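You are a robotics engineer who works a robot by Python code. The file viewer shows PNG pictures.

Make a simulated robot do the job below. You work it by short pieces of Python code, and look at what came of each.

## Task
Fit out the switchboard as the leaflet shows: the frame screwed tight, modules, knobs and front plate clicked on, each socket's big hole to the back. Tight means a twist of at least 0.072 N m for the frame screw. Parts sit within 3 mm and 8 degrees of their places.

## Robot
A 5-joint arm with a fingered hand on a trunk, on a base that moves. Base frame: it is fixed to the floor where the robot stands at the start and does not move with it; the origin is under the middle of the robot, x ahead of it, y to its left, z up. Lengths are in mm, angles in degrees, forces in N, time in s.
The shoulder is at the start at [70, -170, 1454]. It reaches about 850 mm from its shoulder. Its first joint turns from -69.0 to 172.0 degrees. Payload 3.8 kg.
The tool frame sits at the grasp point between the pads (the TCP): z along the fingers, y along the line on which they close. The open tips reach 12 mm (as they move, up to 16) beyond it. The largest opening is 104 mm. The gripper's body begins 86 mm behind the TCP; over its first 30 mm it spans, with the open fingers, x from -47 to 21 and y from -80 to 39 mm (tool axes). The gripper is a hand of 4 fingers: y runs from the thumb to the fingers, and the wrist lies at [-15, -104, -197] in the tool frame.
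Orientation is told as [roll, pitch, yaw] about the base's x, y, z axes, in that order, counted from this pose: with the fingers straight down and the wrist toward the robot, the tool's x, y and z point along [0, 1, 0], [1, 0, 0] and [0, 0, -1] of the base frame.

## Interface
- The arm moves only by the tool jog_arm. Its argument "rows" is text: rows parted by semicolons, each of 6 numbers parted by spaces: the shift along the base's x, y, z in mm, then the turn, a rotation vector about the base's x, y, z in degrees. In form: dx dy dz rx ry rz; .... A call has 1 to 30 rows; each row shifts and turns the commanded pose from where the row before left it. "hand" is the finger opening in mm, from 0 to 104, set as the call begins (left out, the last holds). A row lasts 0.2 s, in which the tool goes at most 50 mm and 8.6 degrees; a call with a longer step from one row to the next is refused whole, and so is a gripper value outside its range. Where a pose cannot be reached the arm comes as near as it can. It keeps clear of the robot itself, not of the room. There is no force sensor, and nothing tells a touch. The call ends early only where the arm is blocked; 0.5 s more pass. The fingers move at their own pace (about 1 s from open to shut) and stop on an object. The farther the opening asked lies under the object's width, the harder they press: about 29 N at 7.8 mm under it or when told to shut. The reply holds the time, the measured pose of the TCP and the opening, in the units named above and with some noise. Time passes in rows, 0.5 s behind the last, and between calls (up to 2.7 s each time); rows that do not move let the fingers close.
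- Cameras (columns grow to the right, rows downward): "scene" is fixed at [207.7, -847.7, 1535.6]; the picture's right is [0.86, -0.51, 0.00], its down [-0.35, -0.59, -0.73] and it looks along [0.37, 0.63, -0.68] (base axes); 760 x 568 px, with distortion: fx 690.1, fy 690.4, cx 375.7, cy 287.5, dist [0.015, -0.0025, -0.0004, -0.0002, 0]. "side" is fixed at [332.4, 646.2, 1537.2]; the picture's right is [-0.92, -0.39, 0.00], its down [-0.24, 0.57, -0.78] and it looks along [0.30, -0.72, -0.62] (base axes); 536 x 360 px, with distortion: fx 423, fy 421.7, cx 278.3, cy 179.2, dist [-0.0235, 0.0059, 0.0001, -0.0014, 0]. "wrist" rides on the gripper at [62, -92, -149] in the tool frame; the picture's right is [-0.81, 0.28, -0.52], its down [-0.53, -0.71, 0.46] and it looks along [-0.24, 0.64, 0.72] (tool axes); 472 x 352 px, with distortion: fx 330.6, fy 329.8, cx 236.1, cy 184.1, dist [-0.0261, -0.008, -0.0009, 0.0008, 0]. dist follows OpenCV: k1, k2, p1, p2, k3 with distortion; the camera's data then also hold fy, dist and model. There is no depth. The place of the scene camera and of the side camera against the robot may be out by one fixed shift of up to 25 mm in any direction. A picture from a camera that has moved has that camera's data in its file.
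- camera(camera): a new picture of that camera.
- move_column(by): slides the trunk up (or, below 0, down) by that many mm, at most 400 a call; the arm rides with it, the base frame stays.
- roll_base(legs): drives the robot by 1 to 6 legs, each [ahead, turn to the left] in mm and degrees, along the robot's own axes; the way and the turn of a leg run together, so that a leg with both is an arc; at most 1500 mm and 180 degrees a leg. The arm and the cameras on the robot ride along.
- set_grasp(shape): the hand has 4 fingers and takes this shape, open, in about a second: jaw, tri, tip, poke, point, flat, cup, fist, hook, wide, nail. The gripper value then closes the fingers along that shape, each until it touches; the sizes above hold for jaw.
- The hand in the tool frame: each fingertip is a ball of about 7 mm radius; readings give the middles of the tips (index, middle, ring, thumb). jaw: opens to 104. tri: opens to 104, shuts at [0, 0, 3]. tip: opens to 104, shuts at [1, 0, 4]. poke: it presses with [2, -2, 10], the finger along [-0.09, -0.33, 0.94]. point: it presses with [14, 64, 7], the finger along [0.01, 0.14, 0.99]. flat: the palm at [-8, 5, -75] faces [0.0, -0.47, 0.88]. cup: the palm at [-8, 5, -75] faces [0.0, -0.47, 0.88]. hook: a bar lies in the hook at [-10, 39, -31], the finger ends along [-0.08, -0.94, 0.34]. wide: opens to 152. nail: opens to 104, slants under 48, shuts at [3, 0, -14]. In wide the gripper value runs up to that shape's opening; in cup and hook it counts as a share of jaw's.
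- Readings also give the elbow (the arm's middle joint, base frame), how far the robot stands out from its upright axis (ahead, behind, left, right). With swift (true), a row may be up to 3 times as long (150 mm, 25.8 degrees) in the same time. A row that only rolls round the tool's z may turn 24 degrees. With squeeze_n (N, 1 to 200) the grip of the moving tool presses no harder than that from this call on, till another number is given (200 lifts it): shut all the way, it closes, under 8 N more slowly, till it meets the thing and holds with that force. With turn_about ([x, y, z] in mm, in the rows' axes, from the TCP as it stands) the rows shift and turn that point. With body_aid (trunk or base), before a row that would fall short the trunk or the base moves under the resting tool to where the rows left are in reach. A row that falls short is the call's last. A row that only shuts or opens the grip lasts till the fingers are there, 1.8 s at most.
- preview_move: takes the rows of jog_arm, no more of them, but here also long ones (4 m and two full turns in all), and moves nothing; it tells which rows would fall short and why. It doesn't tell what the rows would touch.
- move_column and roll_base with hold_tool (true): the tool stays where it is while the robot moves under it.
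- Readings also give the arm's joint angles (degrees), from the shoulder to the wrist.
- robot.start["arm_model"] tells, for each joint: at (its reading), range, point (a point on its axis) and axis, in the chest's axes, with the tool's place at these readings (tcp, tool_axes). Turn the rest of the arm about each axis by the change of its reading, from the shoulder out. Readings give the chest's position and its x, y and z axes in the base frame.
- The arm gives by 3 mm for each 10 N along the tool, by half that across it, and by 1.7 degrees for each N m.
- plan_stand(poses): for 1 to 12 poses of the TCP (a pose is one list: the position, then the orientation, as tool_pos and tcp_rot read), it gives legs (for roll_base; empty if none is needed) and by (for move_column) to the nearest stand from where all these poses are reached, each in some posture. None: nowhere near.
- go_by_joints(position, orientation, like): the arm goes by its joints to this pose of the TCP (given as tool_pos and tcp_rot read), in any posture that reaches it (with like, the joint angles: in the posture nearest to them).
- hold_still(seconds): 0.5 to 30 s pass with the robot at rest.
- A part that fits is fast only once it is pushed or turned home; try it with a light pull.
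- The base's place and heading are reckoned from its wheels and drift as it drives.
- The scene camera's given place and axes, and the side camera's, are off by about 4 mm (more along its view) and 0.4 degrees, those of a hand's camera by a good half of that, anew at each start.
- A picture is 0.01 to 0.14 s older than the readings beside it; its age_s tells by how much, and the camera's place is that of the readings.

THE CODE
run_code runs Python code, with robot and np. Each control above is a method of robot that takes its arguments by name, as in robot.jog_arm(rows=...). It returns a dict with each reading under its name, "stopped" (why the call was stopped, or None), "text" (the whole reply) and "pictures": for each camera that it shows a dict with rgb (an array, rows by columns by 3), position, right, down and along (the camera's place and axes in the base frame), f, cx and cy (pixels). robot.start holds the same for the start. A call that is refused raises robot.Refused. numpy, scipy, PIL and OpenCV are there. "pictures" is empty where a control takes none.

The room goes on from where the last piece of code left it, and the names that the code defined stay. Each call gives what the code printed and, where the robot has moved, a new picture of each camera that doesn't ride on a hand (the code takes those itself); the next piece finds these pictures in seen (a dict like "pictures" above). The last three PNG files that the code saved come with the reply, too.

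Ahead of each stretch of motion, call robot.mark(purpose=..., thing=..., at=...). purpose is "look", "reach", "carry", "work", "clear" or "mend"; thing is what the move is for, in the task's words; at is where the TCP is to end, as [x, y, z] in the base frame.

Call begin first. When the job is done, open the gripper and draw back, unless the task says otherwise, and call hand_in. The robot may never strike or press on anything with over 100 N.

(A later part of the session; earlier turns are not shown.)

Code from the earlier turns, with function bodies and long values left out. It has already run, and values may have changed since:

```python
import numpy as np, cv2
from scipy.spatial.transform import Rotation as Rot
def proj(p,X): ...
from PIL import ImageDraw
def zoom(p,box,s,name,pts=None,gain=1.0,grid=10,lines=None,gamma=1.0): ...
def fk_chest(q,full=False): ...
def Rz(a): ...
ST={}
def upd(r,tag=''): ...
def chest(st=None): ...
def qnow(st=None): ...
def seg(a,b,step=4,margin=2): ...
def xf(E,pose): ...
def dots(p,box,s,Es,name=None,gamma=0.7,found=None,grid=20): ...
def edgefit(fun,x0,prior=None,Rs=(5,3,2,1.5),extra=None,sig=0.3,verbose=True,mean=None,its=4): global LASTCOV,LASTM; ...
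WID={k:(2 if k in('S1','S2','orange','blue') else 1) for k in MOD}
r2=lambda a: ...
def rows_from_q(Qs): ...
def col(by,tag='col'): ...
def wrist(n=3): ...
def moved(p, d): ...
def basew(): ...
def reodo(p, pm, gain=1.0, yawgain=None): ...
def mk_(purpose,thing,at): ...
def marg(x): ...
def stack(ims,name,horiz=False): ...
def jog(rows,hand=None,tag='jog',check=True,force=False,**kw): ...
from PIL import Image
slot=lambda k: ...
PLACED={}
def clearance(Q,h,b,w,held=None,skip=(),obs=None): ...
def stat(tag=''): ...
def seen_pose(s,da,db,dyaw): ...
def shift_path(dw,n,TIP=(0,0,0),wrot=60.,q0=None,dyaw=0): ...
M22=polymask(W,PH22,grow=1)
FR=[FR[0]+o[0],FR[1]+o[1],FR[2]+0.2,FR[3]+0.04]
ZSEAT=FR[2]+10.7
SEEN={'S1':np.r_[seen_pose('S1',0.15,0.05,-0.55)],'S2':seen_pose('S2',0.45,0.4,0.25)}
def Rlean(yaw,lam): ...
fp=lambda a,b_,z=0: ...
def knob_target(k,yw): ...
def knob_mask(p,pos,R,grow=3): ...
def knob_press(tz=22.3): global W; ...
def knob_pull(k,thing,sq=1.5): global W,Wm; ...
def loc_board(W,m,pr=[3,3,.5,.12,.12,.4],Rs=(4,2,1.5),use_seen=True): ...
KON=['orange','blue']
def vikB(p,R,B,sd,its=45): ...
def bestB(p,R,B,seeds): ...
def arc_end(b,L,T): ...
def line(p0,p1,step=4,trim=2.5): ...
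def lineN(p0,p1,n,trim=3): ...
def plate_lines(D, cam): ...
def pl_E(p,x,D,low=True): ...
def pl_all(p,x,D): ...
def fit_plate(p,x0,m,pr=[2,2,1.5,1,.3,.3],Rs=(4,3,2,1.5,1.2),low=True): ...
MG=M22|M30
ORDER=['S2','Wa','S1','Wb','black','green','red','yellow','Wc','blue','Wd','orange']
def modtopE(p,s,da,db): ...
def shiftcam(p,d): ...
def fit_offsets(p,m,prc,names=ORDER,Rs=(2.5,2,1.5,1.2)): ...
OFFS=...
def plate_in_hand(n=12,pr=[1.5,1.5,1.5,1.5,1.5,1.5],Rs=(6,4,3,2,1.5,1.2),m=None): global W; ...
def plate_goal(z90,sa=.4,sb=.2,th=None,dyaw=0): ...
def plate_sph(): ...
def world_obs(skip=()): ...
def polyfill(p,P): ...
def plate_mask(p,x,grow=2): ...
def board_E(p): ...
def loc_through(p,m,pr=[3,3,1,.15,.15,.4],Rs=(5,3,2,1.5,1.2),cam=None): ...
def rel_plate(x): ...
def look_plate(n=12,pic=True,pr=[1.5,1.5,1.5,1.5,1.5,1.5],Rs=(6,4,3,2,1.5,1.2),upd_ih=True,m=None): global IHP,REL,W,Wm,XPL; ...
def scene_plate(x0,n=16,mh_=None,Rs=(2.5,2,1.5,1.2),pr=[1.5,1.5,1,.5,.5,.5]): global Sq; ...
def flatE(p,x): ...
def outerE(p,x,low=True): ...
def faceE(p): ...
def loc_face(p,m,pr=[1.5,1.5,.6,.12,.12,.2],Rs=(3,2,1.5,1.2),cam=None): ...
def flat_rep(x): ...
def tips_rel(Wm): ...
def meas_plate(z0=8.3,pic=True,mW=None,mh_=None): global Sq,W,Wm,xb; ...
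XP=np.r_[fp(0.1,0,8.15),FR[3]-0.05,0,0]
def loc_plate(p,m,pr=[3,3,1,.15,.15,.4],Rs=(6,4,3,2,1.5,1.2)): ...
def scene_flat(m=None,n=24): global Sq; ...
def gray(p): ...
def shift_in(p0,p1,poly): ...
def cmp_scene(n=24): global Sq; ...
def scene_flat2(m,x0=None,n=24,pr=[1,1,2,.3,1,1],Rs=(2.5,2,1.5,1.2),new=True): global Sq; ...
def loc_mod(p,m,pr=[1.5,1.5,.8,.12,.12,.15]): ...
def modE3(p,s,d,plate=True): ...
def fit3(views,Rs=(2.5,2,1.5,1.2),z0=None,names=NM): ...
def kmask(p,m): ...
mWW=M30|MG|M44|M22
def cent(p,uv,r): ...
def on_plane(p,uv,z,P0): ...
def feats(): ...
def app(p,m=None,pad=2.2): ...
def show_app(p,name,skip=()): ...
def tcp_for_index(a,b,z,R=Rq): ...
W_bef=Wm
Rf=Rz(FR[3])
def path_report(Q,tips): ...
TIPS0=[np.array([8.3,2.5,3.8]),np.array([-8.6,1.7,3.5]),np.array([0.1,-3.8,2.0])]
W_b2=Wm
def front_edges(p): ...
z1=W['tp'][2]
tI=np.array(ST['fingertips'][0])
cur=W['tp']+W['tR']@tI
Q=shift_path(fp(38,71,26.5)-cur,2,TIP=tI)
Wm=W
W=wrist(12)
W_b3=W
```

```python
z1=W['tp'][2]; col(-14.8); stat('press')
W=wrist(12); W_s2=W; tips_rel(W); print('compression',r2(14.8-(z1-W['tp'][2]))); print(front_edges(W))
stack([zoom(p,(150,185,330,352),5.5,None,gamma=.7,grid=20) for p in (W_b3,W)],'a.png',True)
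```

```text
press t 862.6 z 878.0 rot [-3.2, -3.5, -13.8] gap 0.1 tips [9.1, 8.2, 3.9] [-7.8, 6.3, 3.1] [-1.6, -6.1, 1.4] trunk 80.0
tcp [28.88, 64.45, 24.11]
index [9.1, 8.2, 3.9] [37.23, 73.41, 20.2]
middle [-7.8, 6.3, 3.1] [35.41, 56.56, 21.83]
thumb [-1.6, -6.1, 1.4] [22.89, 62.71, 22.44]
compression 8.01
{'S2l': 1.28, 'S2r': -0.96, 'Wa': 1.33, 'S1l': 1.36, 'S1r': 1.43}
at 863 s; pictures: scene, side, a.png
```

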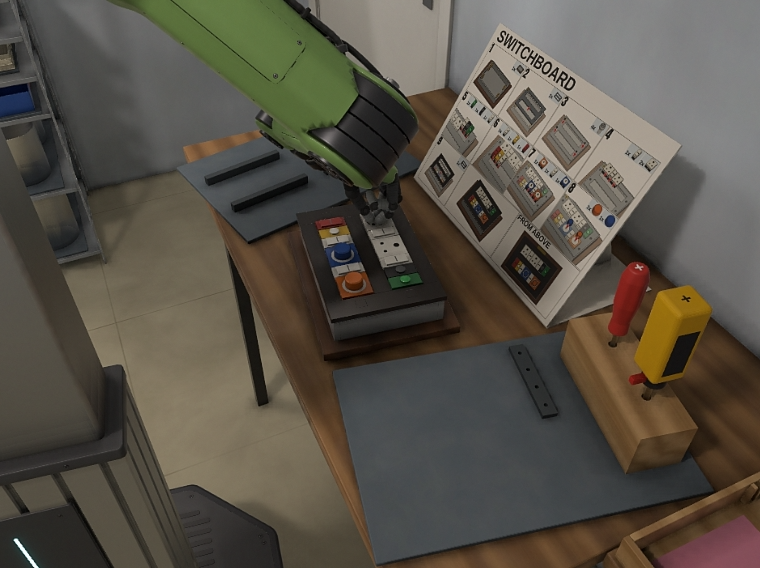

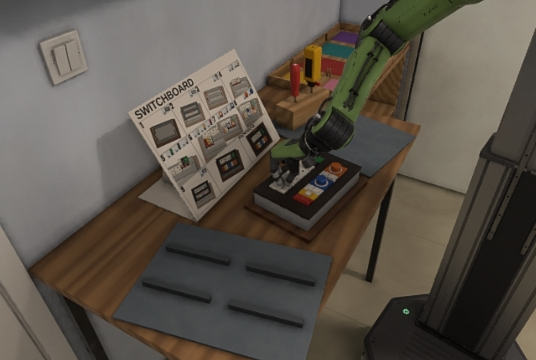

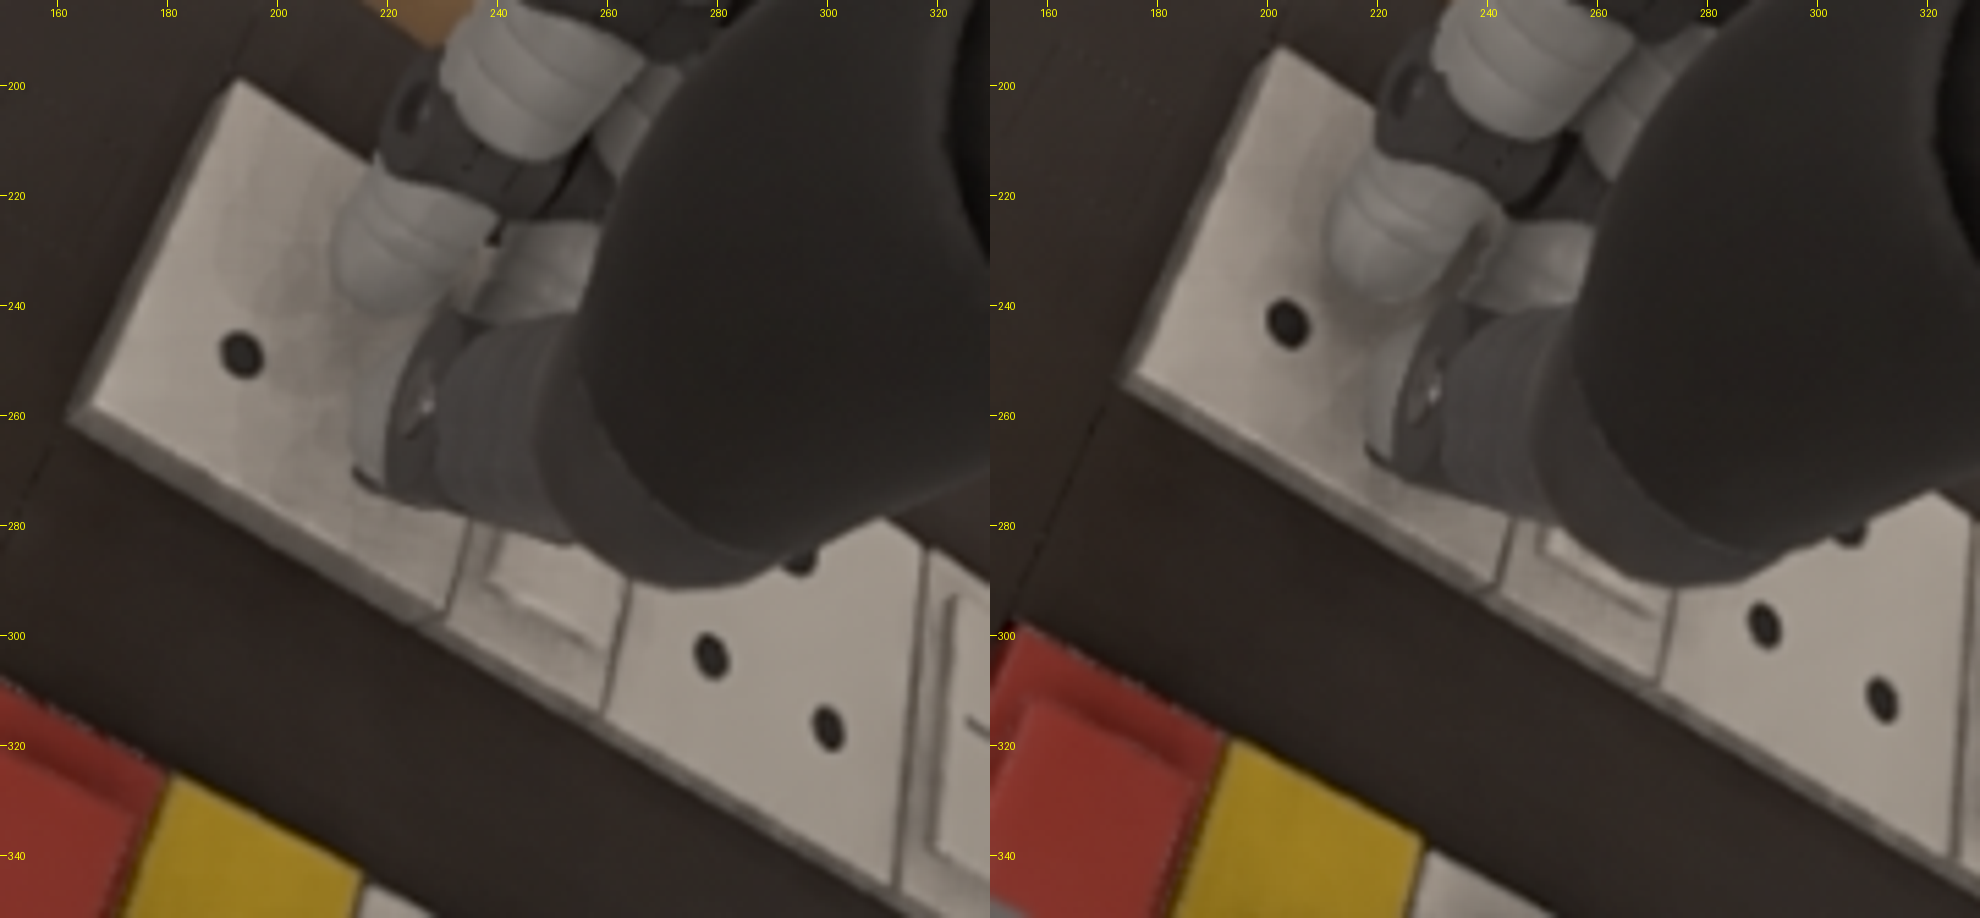

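```python
col(16); stat('up'); W=wrist(24); W_up3=W; print(front_edges(W))
OFFS_old=dict(OFFS); OFFS['S2']=(0,0); OFFS['Wa']=(0,0)
for s in ('S2','Wa'): SEEN[s]=seen_pose(s,0,0,0)
def slot_ab(s): return (Rf.T@(np.r_[slot(s)[:2],0]-np.r_[FR[:2],0]))[:2]
def edge_off(p,s,side_,m=None,half=2.0,parts=1):
    a0,b0=slot_ab(s); w=22.5*WID[PLACED[s]]/2-3; a=a0+side_*22.5; out=[]
    lin=(np.asarray(p['rgb'],np.float32)/255)**2.2
    for j in range(parts):
        bs=np.linspace(b0-w+2*w*j/parts,b0-w+2*w*(j+1)/parts,30); P=np.array([fp(a,b,10.7) for b in bs]); uv=proj(p,P); H_,W_=lin.shape[:2]
        ok=(uv[:,0]>5)&(uv[:,0]<W_-6)&(uv[:,1]>5)&(uv[:,1]<H_-6)
        if m is not None: ok[ok]&=~m[uv[ok,1].round().astype(int),uv[ok,0].round().astype(int)]
        if ok.sum()<14: out.append(None); continue
        uv=uv[ok]; t=proj(p,P[ok]+Rf@[1,0,0])-uv; ss=np.arange(-half,half+.01,.05); G=(uv[:,None]+ss[None,:,None]*t[:,None]).astype(np.float32)
        prof=cv2.remap(lin,G[...,0],G[...,1],cv2.INTER_CUBIC).mean(0).sum(1)
        gr=-side_*np.convolve(np.gradient(prof),np.hanning(9),'same'); i=gr[5:-5].argmax()+5; sl=slice(max(0,i-16),i+17); w_=np.clip(gr[sl]-.35*gr[i],0,None)
        out.append(round(float((w_*ss[sl]).sum()/w_.sum()),2))
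    return out
def survey(p,name,m):
    cam=Rf.T@(np.array(p['position'])-FR[:3]); print(name,'cam',r2(cam),'slopes',r2([(a-cam[0])/(cam[2]-10.7) for a in (-58.5,-13.5,13.5,58.5)]))
    for s in ORDER:
        n=WID[PLACED[s]]; print('  %-7s'%s,'front',edge_off(p,s,-1,m,parts=n),'back',edge_off(p,s,1,m,parts=n))
for nm_,p_ in (('now',W_up3),('over Wa',W_b2),('centre',W_bef)):
    q_=loc_face(p_,mWW) if nm_=='now' else p_
    survey(q_,nm_,kmask(q_,MG|M22))
zoom(W,(60,150,420,352),5,'a.png',gamma=.7,grid=20)
```

```text
up t 863.5 z 885.8 rot [-3.6, -3.4, -13.7] gap 0.0 tips [9.0, 6.9, 3.8] [-7.8, 6.3, 3.1] [-0.7, -8.4, 3.1] trunk 64.0
{'S2l': 0.41, 'S2r': 0.69, 'Wa': 0.49, 'S1l': 0.52, 'S1r': 0.59}
fit [(74, 61)]
loc [-0.54, -0.09, 0.18, -0.07, -0.0, -0.19] sd [0.08, 0.13, 0.22, 0.07, 0.1, 0.06]
now cam [-72.24, 133.64, 171.86] slopes [0.09, 0.36, 0.53, 0.81]
  S2      front [None, 0.16] back [1.73, -0.22]
  Wa      front [None] back [None]
  S1      front [0.14, 0.11] back [None, None]
  Wb      front [None] back [None]
  black   front [None] back [0.08]
  green   front [None] back [-0.14]
  red     front [None] back [-0.01]
  yellow  front [None] back [0.19]
  Wc      front [None] back [None]
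  blue    front [None, None] back [None, None]
  Wd      front [None] back [None]
  orange  front [None, None] back [None, None]
over Wa cam [-71.11, 97.89, 172.18] slopes [0.08, 0.36, 0.52, 0.8]
  S2      front [1.37, 1.25] back [0.62, 0.49]
  Wa      front [1.67] back [0.71]
  S1      front [0.21, None] back [None, None]
  Wb      front [0.42] back [None]
  black   front [None] back [None]
  green   front [None] back [0.02]
  red     front [None] back [-0.08]
  yellow  front [None] back [0.18]
  Wc      front [None] back [-0.33]
  blue    front [None, None] back [None, None]
  Wd      front [None] back [None]
  orange  front [None, None] back [None, None]
centre cam [-96.07, 68.2, 174.39] slopes [0.23, 0.5, 0.67, 0.94]
  S2      front [1.33, 1.18] back [0.47, 0.33]
  Wa      front [1.72] back [0.67]
  S1      front [-1.49, 0.04] back [None, -0.29]
  Wb      front [None] back [None]
  black   front [None] back [None]
  green   front [None] back [None]
  red     front [0.35] back [-0.2]
  yellow  front [0.53] back [0.08]
  Wc      front [0.07] back [-0.38]
  blue    front [None, 0.05] back [None, 0.28]
  Wd      front [None] back [None]
  orange  front [None, None] back [0.0, None]
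at 864 s; pictures: scene, side, a.png
```

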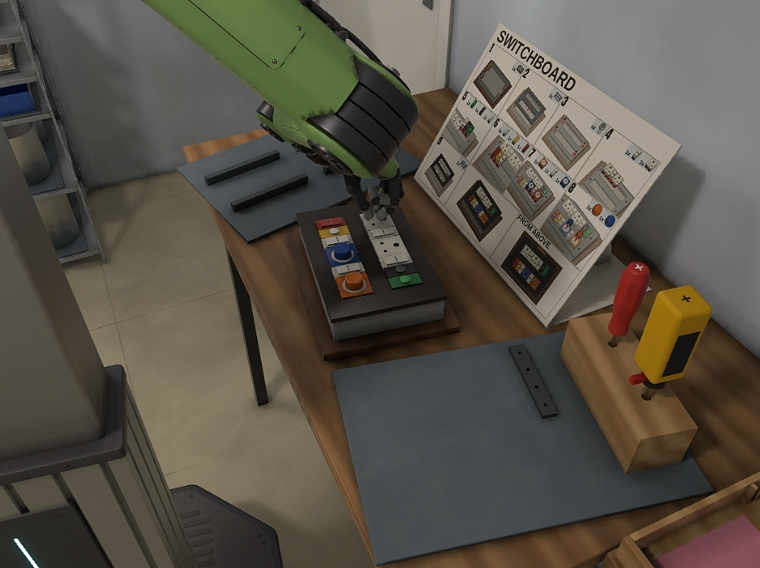

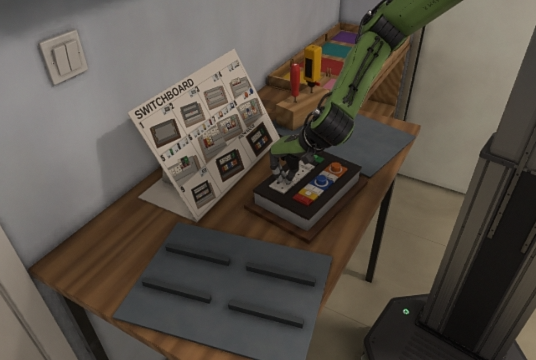

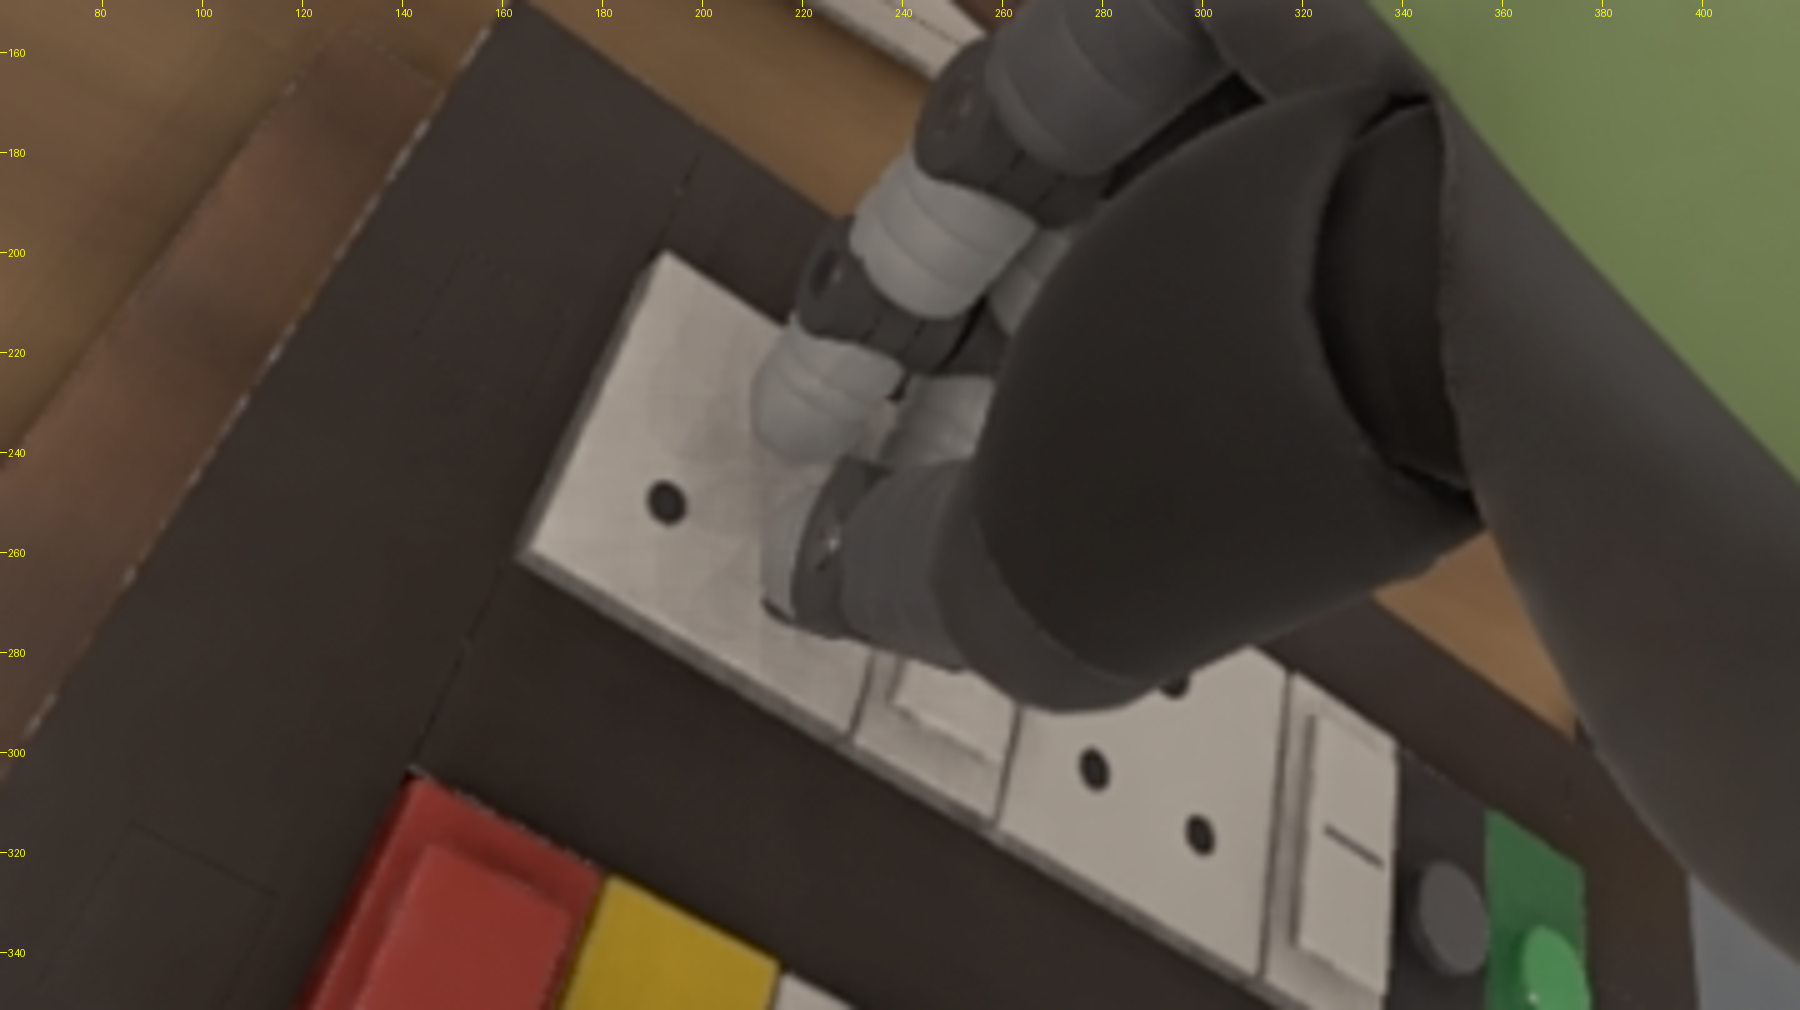

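```python
print({s:r2(slot_ab(s)) for s in ORDER})
TIPM=np.array([0.5,-3,3.8])
Wm=loc_face(W,mWW); reodo(W,Wm,.5,.1); W=wrist(3)
import io,contextlib
def level_path(q0,cur,tgt,n):
    with contextlib.redirect_stdout(io.StringIO()): return shift_path(tgt-cur,n,TIP=TIPM,q0=q0)
def pose_of(q,dh=0):
    p0,R0=fk_chest(qnow()); p_,R_=fk_chest(q); Rb=Rz(basew()[2]); return W['tp']+Rb@(p_-p0)+[0,0,dh],Rb@R_@R0.T@Rb.T@W['tR']
def leans(R): return np.degrees(Rot.from_matrix(Rf.T@R@Rlean(0,0).T).as_rotvec())
SEQ=['red','yellow','Wc','blue','Wd','orange','green','black','Wb','S1','plate']
q=qnow(); dh=12; h0=chest()[0][2]
for s in SEQ:
    tp,tR=pose_of(q,dh); cur=tp+tR@TIPM; ab=(0,0) if s=='plate' else slot_ab(s)
    Q=level_path(q,cur,fp(*ab,40),3); q=Q[-1]; tp,tR=pose_of(q,dh)
    c_,w_=clearance(np.array([q]),np.array([h0+dh-27]),basew(),2,obs=[o for o in world_obs() if o[0] in ('table','block','rails')])
    print(s,r2(q),'lean',r2(leans(tR)),'mg',r2(marg(q)),r2(c_),w_)
```

```text
{'S2': [36.0, 67.5], 'Wa': [36.0, 33.75], 'S1': [36.0, -0.0], 'Wb': [36.0, -33.75], 'black': [36.0, -56.25], 'green': [36.0, -78.75], 'red': [-36.0, 78.75], 'yellow': [-36.0, 56.25], 'Wc': [-36.0, 33.75], 'blue': [-36.0, 0.0], 'Wd': [-36.0, -33.75], 'orange': [-36.0, -67.5]}
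fit [(74, 61)]
loc [-0.54, -0.09, 0.18, -0.07, -0.0, -0.19] sd [0.08, 0.13, 0.22, 0.07, 0.1, 0.06]
red [-27.73, 36.89, 110.01, -90.32, 103.7] lean [-3.84, 2.57, 0.22] mg 24.68 [54.67] [('tip', 'table')]
yellow [-32.25, 38.32, 112.17, -88.95, 106.8] lean [-3.81, 2.25, 0.24] mg 26.05 [54.74] [('tip', 'table')]
Wc [-36.81, 39.81, 114.03, -87.29, 110.03] lean [-3.78, 2.12, 0.25] mg 27.71 [54.76] [('tip', 'table')]
blue [-43.66, 42.12, 116.23, -84.29, 115.07] lean [-3.83, 2.3, 0.22] mg 22.34 [54.72] [('tip', 'table')]
Wd [-50.41, 44.46, 117.71, -80.78, 120.17] lean [-4.06, 2.94, 0.08] mg 15.59 [54.57] [('tip', 'table')]
orange [-56.9, 46.7, 118.48, -76.93, 125.11] lean [-4.57, 3.98, -0.25] mg 9.1 [54.29] [('tip', 'table')]
green [-64.68, 58.61, 110.24, -63.58, 138.11] lean [-1.91, 1.13, 1.42] mg 1.32 [55.23] [('tip', 'table')]
black [-60.58, 57.09, 110.19, -65.82, 134.68] lean [-1.09, 0.08, 1.92] mg 5.42 [55.55] [('tip', 'table')]
Wb [-56.22, 55.35, 109.87, -68.07, 130.91] lean [-0.46, -0.89, 2.31] mg 9.78 [55.83] [('tip', 'table')]
S1 [-49.27, 52.48, 108.85, -71.39, 124.83] lean [0.12, -2.1, 2.66] mg 16.73 [56.06] [('tip', 'table')]
plate [-47.64, 48.26, 113.02, -76.17, 121.16] lean [-0.83, 0.3, 2.1] mg 18.36 [55.55] [('tip', 'table')]
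at 864 s; pictures: none, as the robot has not moved
```

```python
TOPZ=dict(red=13.8,yellow=14.2,Wc=13.8,blue=26.2,Wd=13.8,orange=26.2,green=14.2,black=14.2,Wb=13.8,S1=10.7,plate=8.1)
NAME=dict(red='red switch',yellow='yellow lamp module',Wc='white switch',blue='blue dimmer and its knob',Wd='white switch',orange='orange dimmer and its knob',green='green module',black='black module',Wb='white switch',S1='middle socket',plate='front plate')
def ab_of(s): return np.zeros(2) if s=='plate' else slot_ab(s)
def tipmid():
    t=ST['fingertips']; return (np.array(t[0])+np.array(t[3]))/2
def go_over(s,z,n=2,hand=None,extra=0,dyaw=0,**kw):
    global W
    W=wrist(3); cur=W['tp']+W['tR']@TIPM
    with contextlib.redirect_stdout(io.StringIO()): Q=shift_path(fp(*ab_of(s),z)-cur,n,TIP=TIPM,dyaw=dyaw)
    rows=list(rows_from_q(Q))+[np.zeros(6)]*(1+extra)
    jog(rows,hand=hand,**kw); stat('over '+s)
robot.mark(**mk_('work','red switch (press it fully home)',fp(*slot_ab('red'),26)))
col(12); upd(robot.set_grasp(shape='tip'),'shape'); print(ST['fingertips'])
go_over('red',34,n=5,hand=0,extra=2,squeeze_n=14)
W=wrist(16); tips_rel(W)
zoom(W,(60,100,420,352),5,'a.png',gamma=.7,grid=20)
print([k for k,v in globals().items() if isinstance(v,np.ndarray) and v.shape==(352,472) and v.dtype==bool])
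```

```text
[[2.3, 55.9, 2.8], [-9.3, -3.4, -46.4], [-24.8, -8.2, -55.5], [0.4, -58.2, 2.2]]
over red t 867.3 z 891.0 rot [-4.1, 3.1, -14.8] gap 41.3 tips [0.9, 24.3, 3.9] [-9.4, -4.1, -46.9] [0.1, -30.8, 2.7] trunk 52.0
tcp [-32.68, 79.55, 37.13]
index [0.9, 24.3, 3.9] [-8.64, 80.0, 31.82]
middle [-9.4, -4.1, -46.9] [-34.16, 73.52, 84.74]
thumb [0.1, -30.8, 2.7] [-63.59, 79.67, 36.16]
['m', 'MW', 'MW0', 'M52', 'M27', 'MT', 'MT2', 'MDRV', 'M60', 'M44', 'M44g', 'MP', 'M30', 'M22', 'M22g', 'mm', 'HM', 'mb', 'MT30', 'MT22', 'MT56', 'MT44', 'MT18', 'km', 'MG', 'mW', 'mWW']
at 868 s; pictures: scene, side, a.png
```

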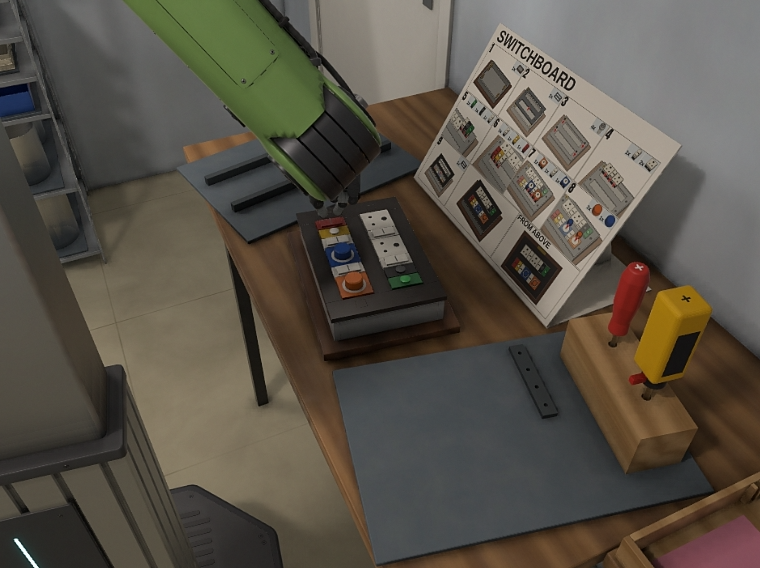

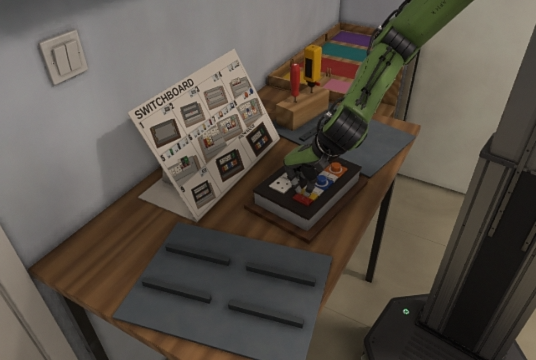

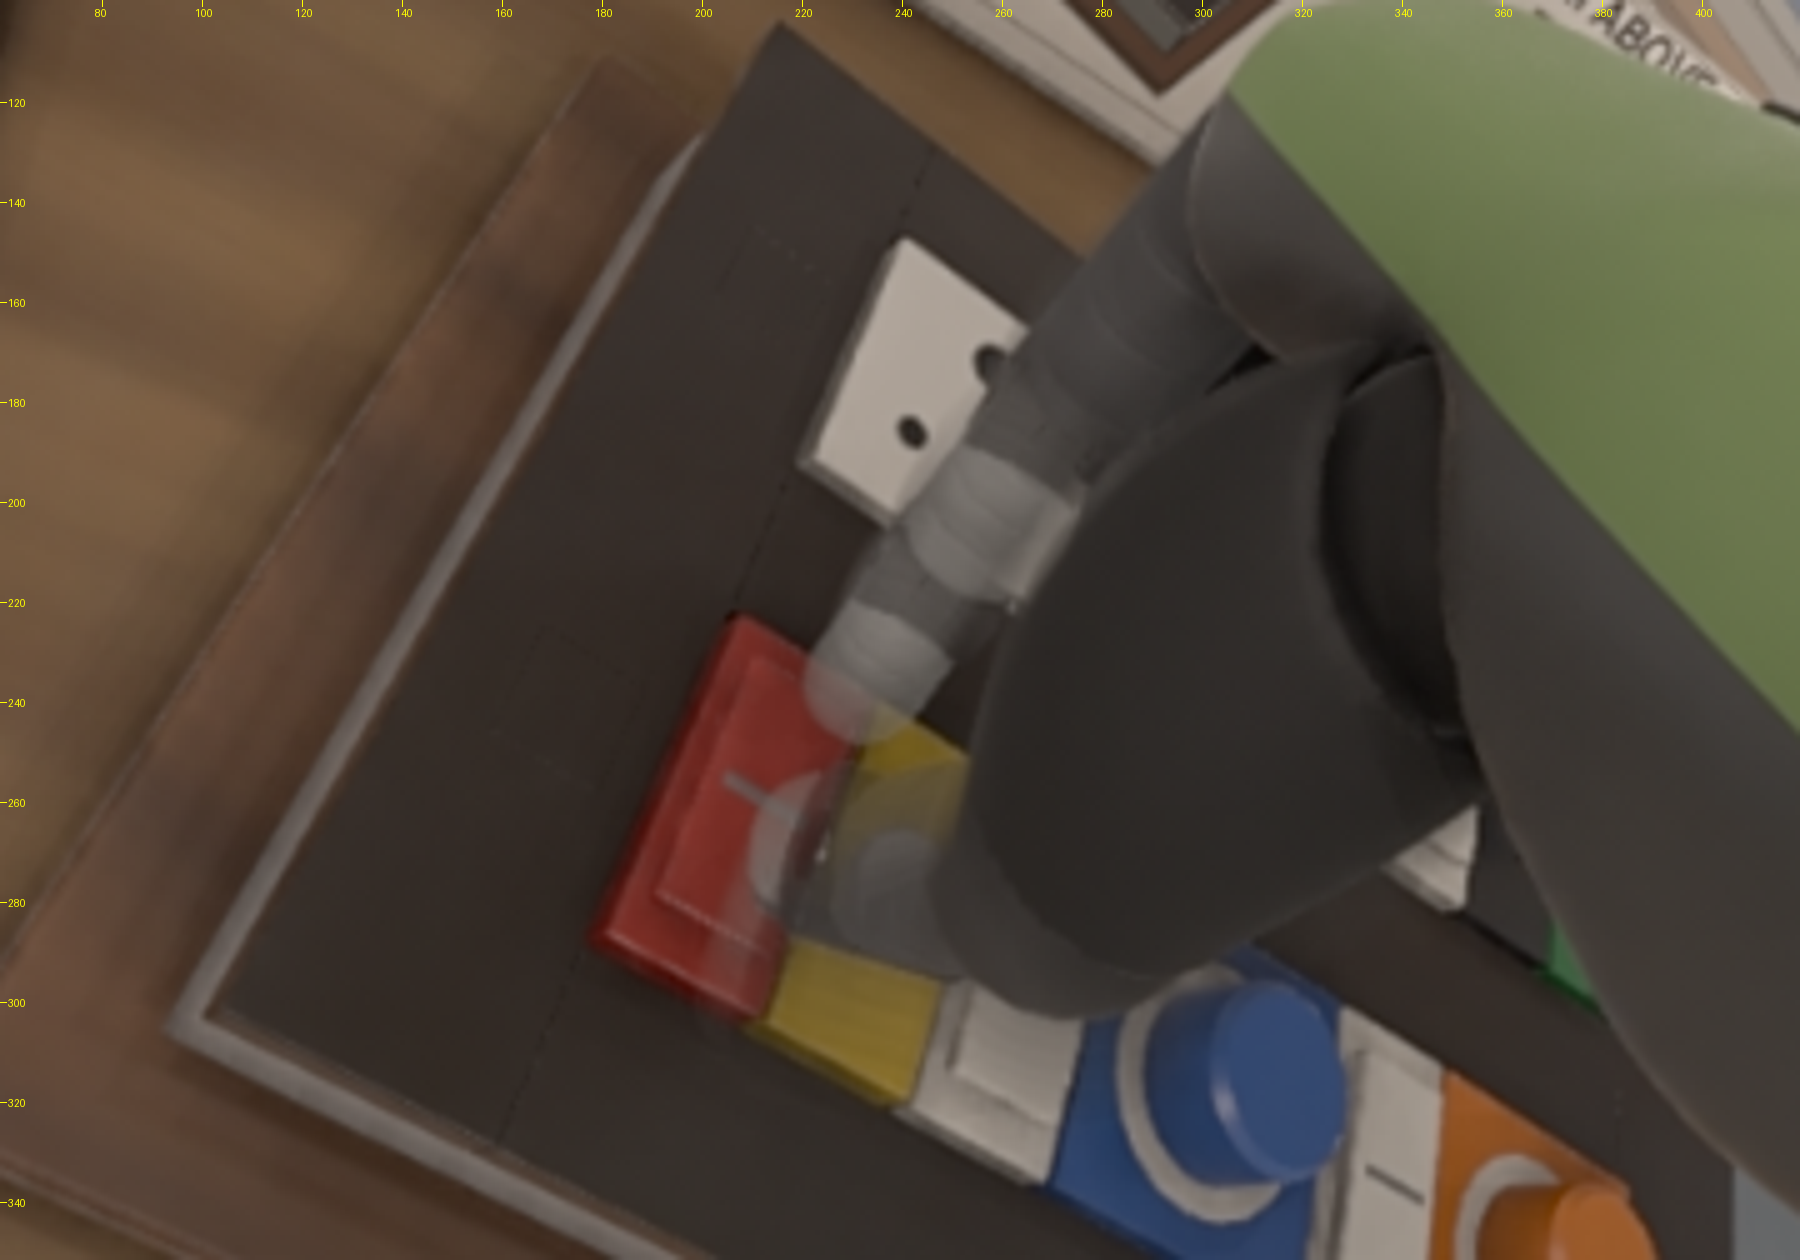

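```python
W=wrist(16); print(ST['finger_gap'],ST['fingertips'])
im_=Image.new('L',(472,352),0); ImageDraw.Draw(im_).polygon([(208,268),(208,245),(215,215),(235,185),(250,160),(300,105),(330,85),(472,85),(472,352),(425,352),(385,305),(355,262),(335,278),(300,294),(270,298),(245,290),(215,281)],fill=1); MC=np.array(im_)>0
FRONT=['red','yellow','Wc','blue','Wd','orange']; BACK=['S2','Wa','S1','Wb','black','green']
def rowE(p,row,m=None):
    m=MC if m is None else m; km_=m.copy()
    for k_ in KON: km_|=knob_mask(p,np.r_[SEEN[k_][:2],ZSEAT],np.eye(3),grow=1)
    return {s:(edge_off(p,s,-1,m,half=1.5)[0],edge_off(p,s,1,km_,half=1.5)[0]) for s in row}
def see(row,n=16,pic=None):
    global W,Wm
    W=wrist(n); mm_=kmask(W,MC); E=faceE(W); E2=outerE(W,XP)
    d=edgefit(lambda d:[(moved(W,d),E,0,mm_),(moved(W,d),E2,0,mm_)],np.zeros(6),[1.5,1.5,.6,.12,.12,.2],Rs=(3,2,1.5,1.2),verbose=False); Wm=moved(W,d); Wm['E']=[E,E2]
    print('loc',r2(d),'tips',r2(Rf.T@(Wm['tp']+Wm['tR']@tipmid()-FR[:3])),'lean',r2(leans(Wm['tR']))); print('   ',{k:v for k,v in rowE(Wm,row).items() if v!=(None,None)}); return Wm
XP=np.r_[fp(0.05,0,8.15),FR[3]+0.17,0,0]
Wr0=see(FRONT)
im=dots(Wm,(120,130,420,352),6,Wm['E'],None,gamma=.7); d_=ImageDraw.Draw(im)
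c_,_=cv2.findContours(MC.astype(np.uint8),cv2.RETR_EXTERNAL,cv2.CHAIN_APPROX_SIMPLE); d_.line([((u-120+.5)*6,(v-130+.5)*6) for u,v in c_[0][:,0]],fill=(255,0,0)); im.save('a.png')
```

```text
41.3 [[0.9, 24.3, 3.9], [-9.4, -4.1, -46.9], [-24.8, -8.2, -55.5], [0.1, -30.8, 2.7]]
loc [-0.41, -0.47, -0.27, -0.06, -0.09, 0.03] tips [-36.38, 79.27, 33.72] lean [-4.1, 3.12, -0.26]
    {'red': (0.32, None), 'yellow': (0.51, None), 'Wc': (0.06, None), 'Wd': (None, -0.23), 'orange': (None, -0.07)}
at 868 s; pictures: a.png
```

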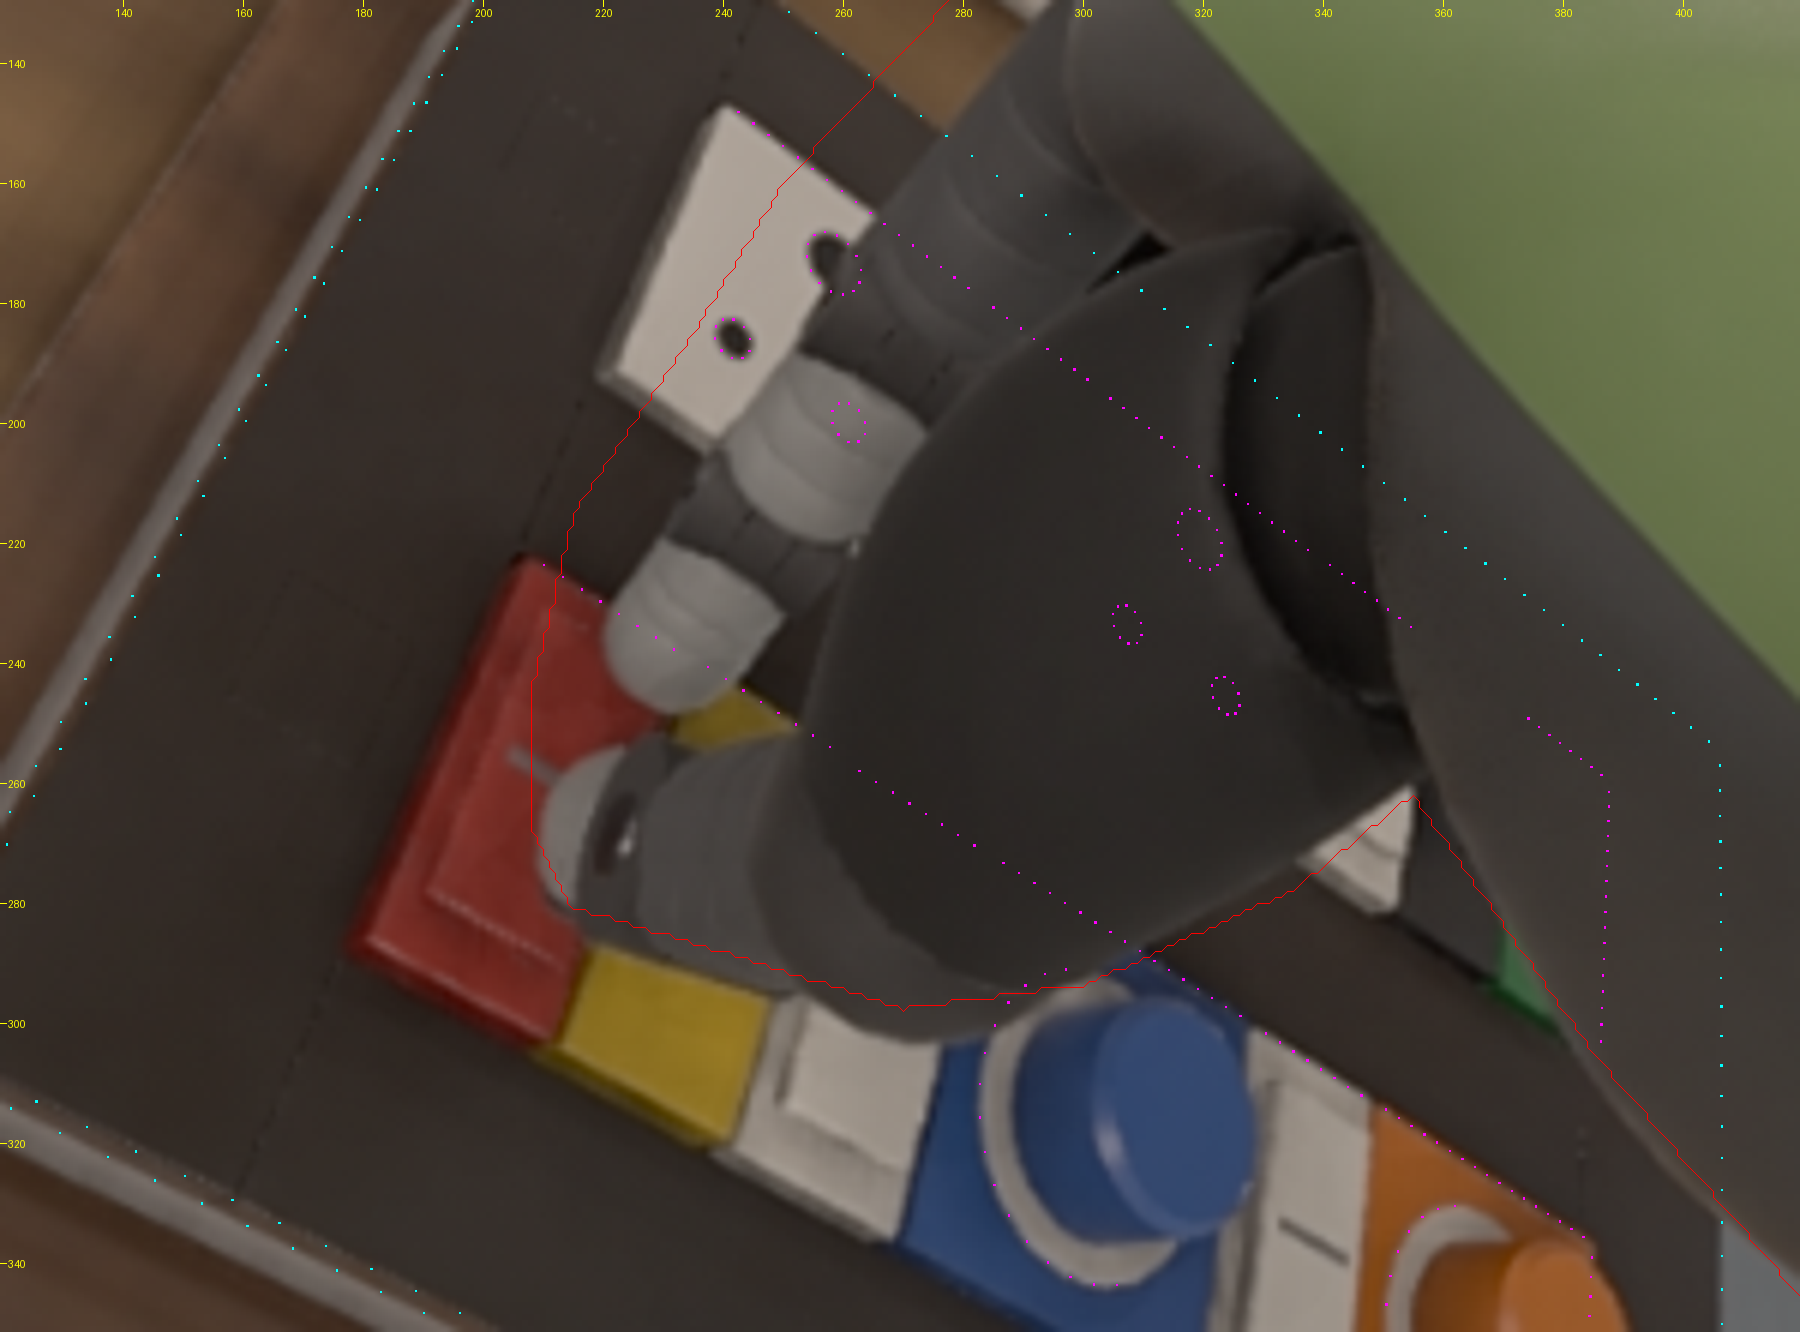

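```python
def push(s,row,comp=8.5,pic=True):
    global Wp0
    Wp0=Wm; zt=(Wm['tp']+Wm['tR']@TIPM)[2]-FR[2]; dd=zt-(TOPZ[s]+8.3)+comp
    r=col(-dd); stat('press '+s)
    if r['stopped']: print('STOPPED',r['stopped'])
    see(row); print('compression',r2(dd-(Wp0['tp'][2]-Wm['tp'][2])))
    if pic: stack([zoom(p,(150,200,330,352),5.5,None,gamma=.6,grid=20) for p in (Wp0,Wm)],'a.png',True)
    return dd
ddr=push('red',FRONT)
```

```text
press red t 869.4 z 880.3 rot [-3.8, 2.7, -14.8] gap 0.1 tips [2.3, 3.8, 3.8] [-8.6, -4.4, -51.6] [-0.4, -4.7, 1.9] trunk 72.0
loc [0.35, -0.68, 0.38, -0.04, -0.09, 0.03] tips [-31.94, 80.01, 23.51] lean [-3.82, 2.65, -0.32]
    {'red': (-0.09, None), 'yellow': (0.54, None), 'Wc': (0.07, None), 'Wd': (None, -0.27), 'orange': (None, -0.09)}
compression 9.14
at 869 s; pictures: scene, side, a.png
```

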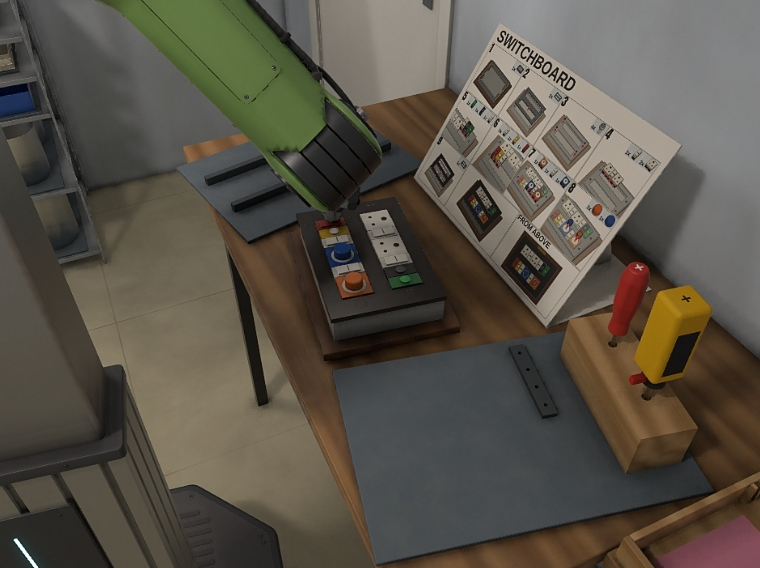

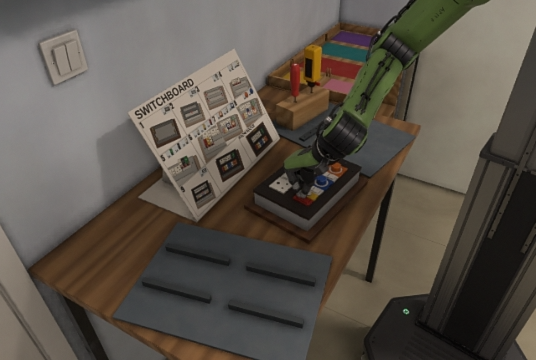

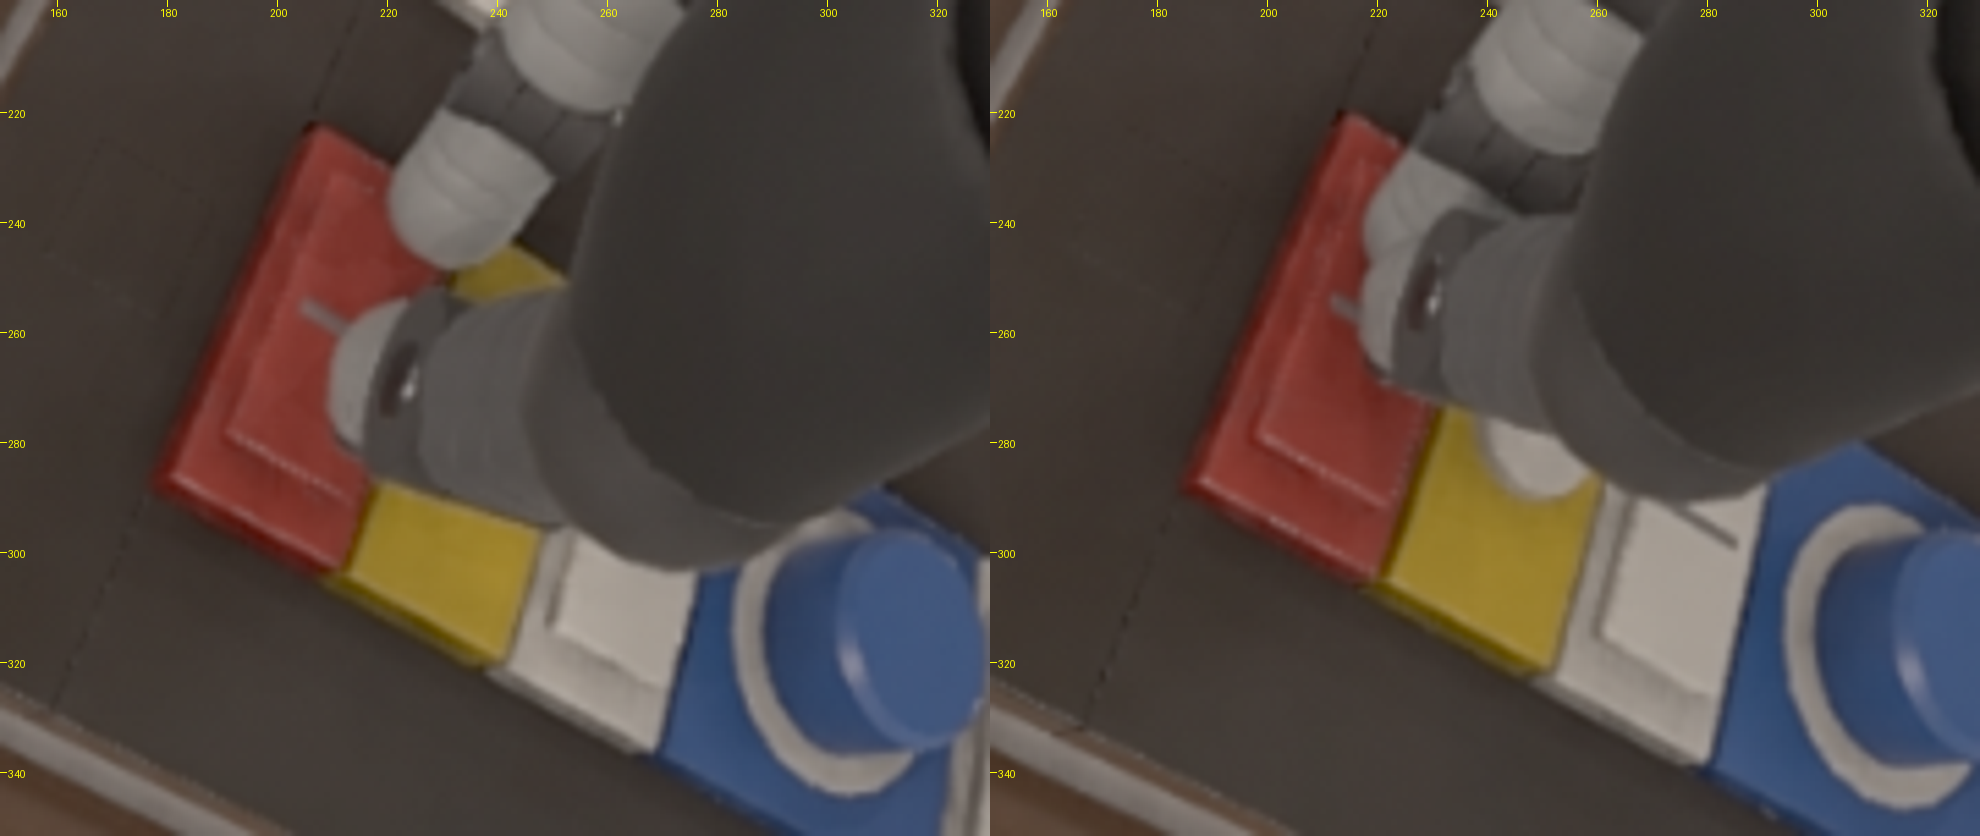

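```python
def rectify(p,a0,a1,b0,b1,z=10.7,res=.1):
    A,B=np.meshgrid(np.arange(a1,a0,-res),np.arange(b1,b0,-res),indexing='ij'); P=np.c_[A.ravel(),B.ravel(),np.full(A.size,z)]@Rf.T+FR[:3]
    uv=proj(p,P).reshape(A.shape+(2,)).astype(np.float32); return cv2.remap(np.asarray(p['rgb'],np.float32),uv[...,0],uv[...,1],cv2.INTER_CUBIC)
def corner_shift(p0,p1,a,b,z=10.7,h=4.5):
    I0=rectify(p0,a-h-2,a+h+2,b-h-2,b+h+2,z); I1=rectify(p1,a-h-2,a+h+2,b-h-2,b+h+2,z); n=I0.shape[0]; m=np.zeros(I0.shape[:2],bool); m[20:-20,20:-20]=True
    I0=cv2.GaussianBlur(I0,(0,0),4); I1=cv2.GaussianBlur(I1,(0,0),4); gy,gx=np.gradient(I0,axis=(0,1)); d=np.zeros(2)
    for it in range(12):
        bw=cv2.warpAffine(I1,np.array([[1,0,d[0]],[0,1,d[1]]],np.float32),I1.shape[1::-1],flags=cv2.INTER_CUBIC|cv2.WARP_INVERSE_MAP,borderMode=cv2.BORDER_REPLICATE)
        A=np.c_[gx[m].ravel(),gy[m].ravel(),I0[m].ravel(),np.ones(m.sum()*3)]; s=np.linalg.lstsq(A,bw[m].ravel(),rcond=None)[0]; d-=np.clip(s[:2]/s[2],-3,3)
    return r2(-.1*d[::-1])
Wr1=Wm
print('pressed: rocker corner',corner_shift(Wr0,Wr1,-36-16,78.75+7,13.7,3.5),'Wc rocker corner',corner_shift(Wr0,Wr1,-36-16,33.75+7,13.7,3.5))
robot.mark(**mk_('work','yellow lamp module (press it fully home)',fp(*slot_ab('yellow'),26)))
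col(15.5); TIPM=np.array([0.9,-0.8,3.2])
go_over('yellow',29,n=2); Wy0=see(FRONT)
print('after: rocker corner',corner_shift(Wr0,Wy0,-36-16,78.75+7,13.7,3.5),'Wc rocker corner',corner_shift(Wr0,Wy0,-36-16,33.75+7,13.7,3.5))
ims=[Image.fromarray(np.clip(255*(np.clip(rectify(p,-66,-30,15,96),0,255)/255)**.6,0,255).astype(np.uint8)) for p in (Wr0,Wr1,Wy0)]
stack(ims,'a.png')
```

```text
pressed: rocker corner [-0.52, 0.6] Wc rocker corner [0.16, 0.13]
over yellow t 871.2 z 886.7 rot [-4.0, 3.0, -14.8] gap 0.1 tips [2.3, 3.8, 3.8] [-8.2, -2.9, -58.7] [-0.4, -4.7, 1.9] trunk 56.0
loc [0.48, -0.22, 0.35, -0.02, 0.07, 0.01] tips [-35.96, 55.33, 30.61] lean [-4.03, 3.17, -0.33]
    {'red': (-0.08, -0.41), 'yellow': (0.58, None), 'Wc': (0.09, None), 'blue': (0.12, None), 'Wd': (None, -0.16), 'orange': (None, -0.07)}
after: rocker corner [-0.59, 0.72] Wc rocker corner [0.24, 0.11]
at 871 s; pictures: scene, side, a.png
```

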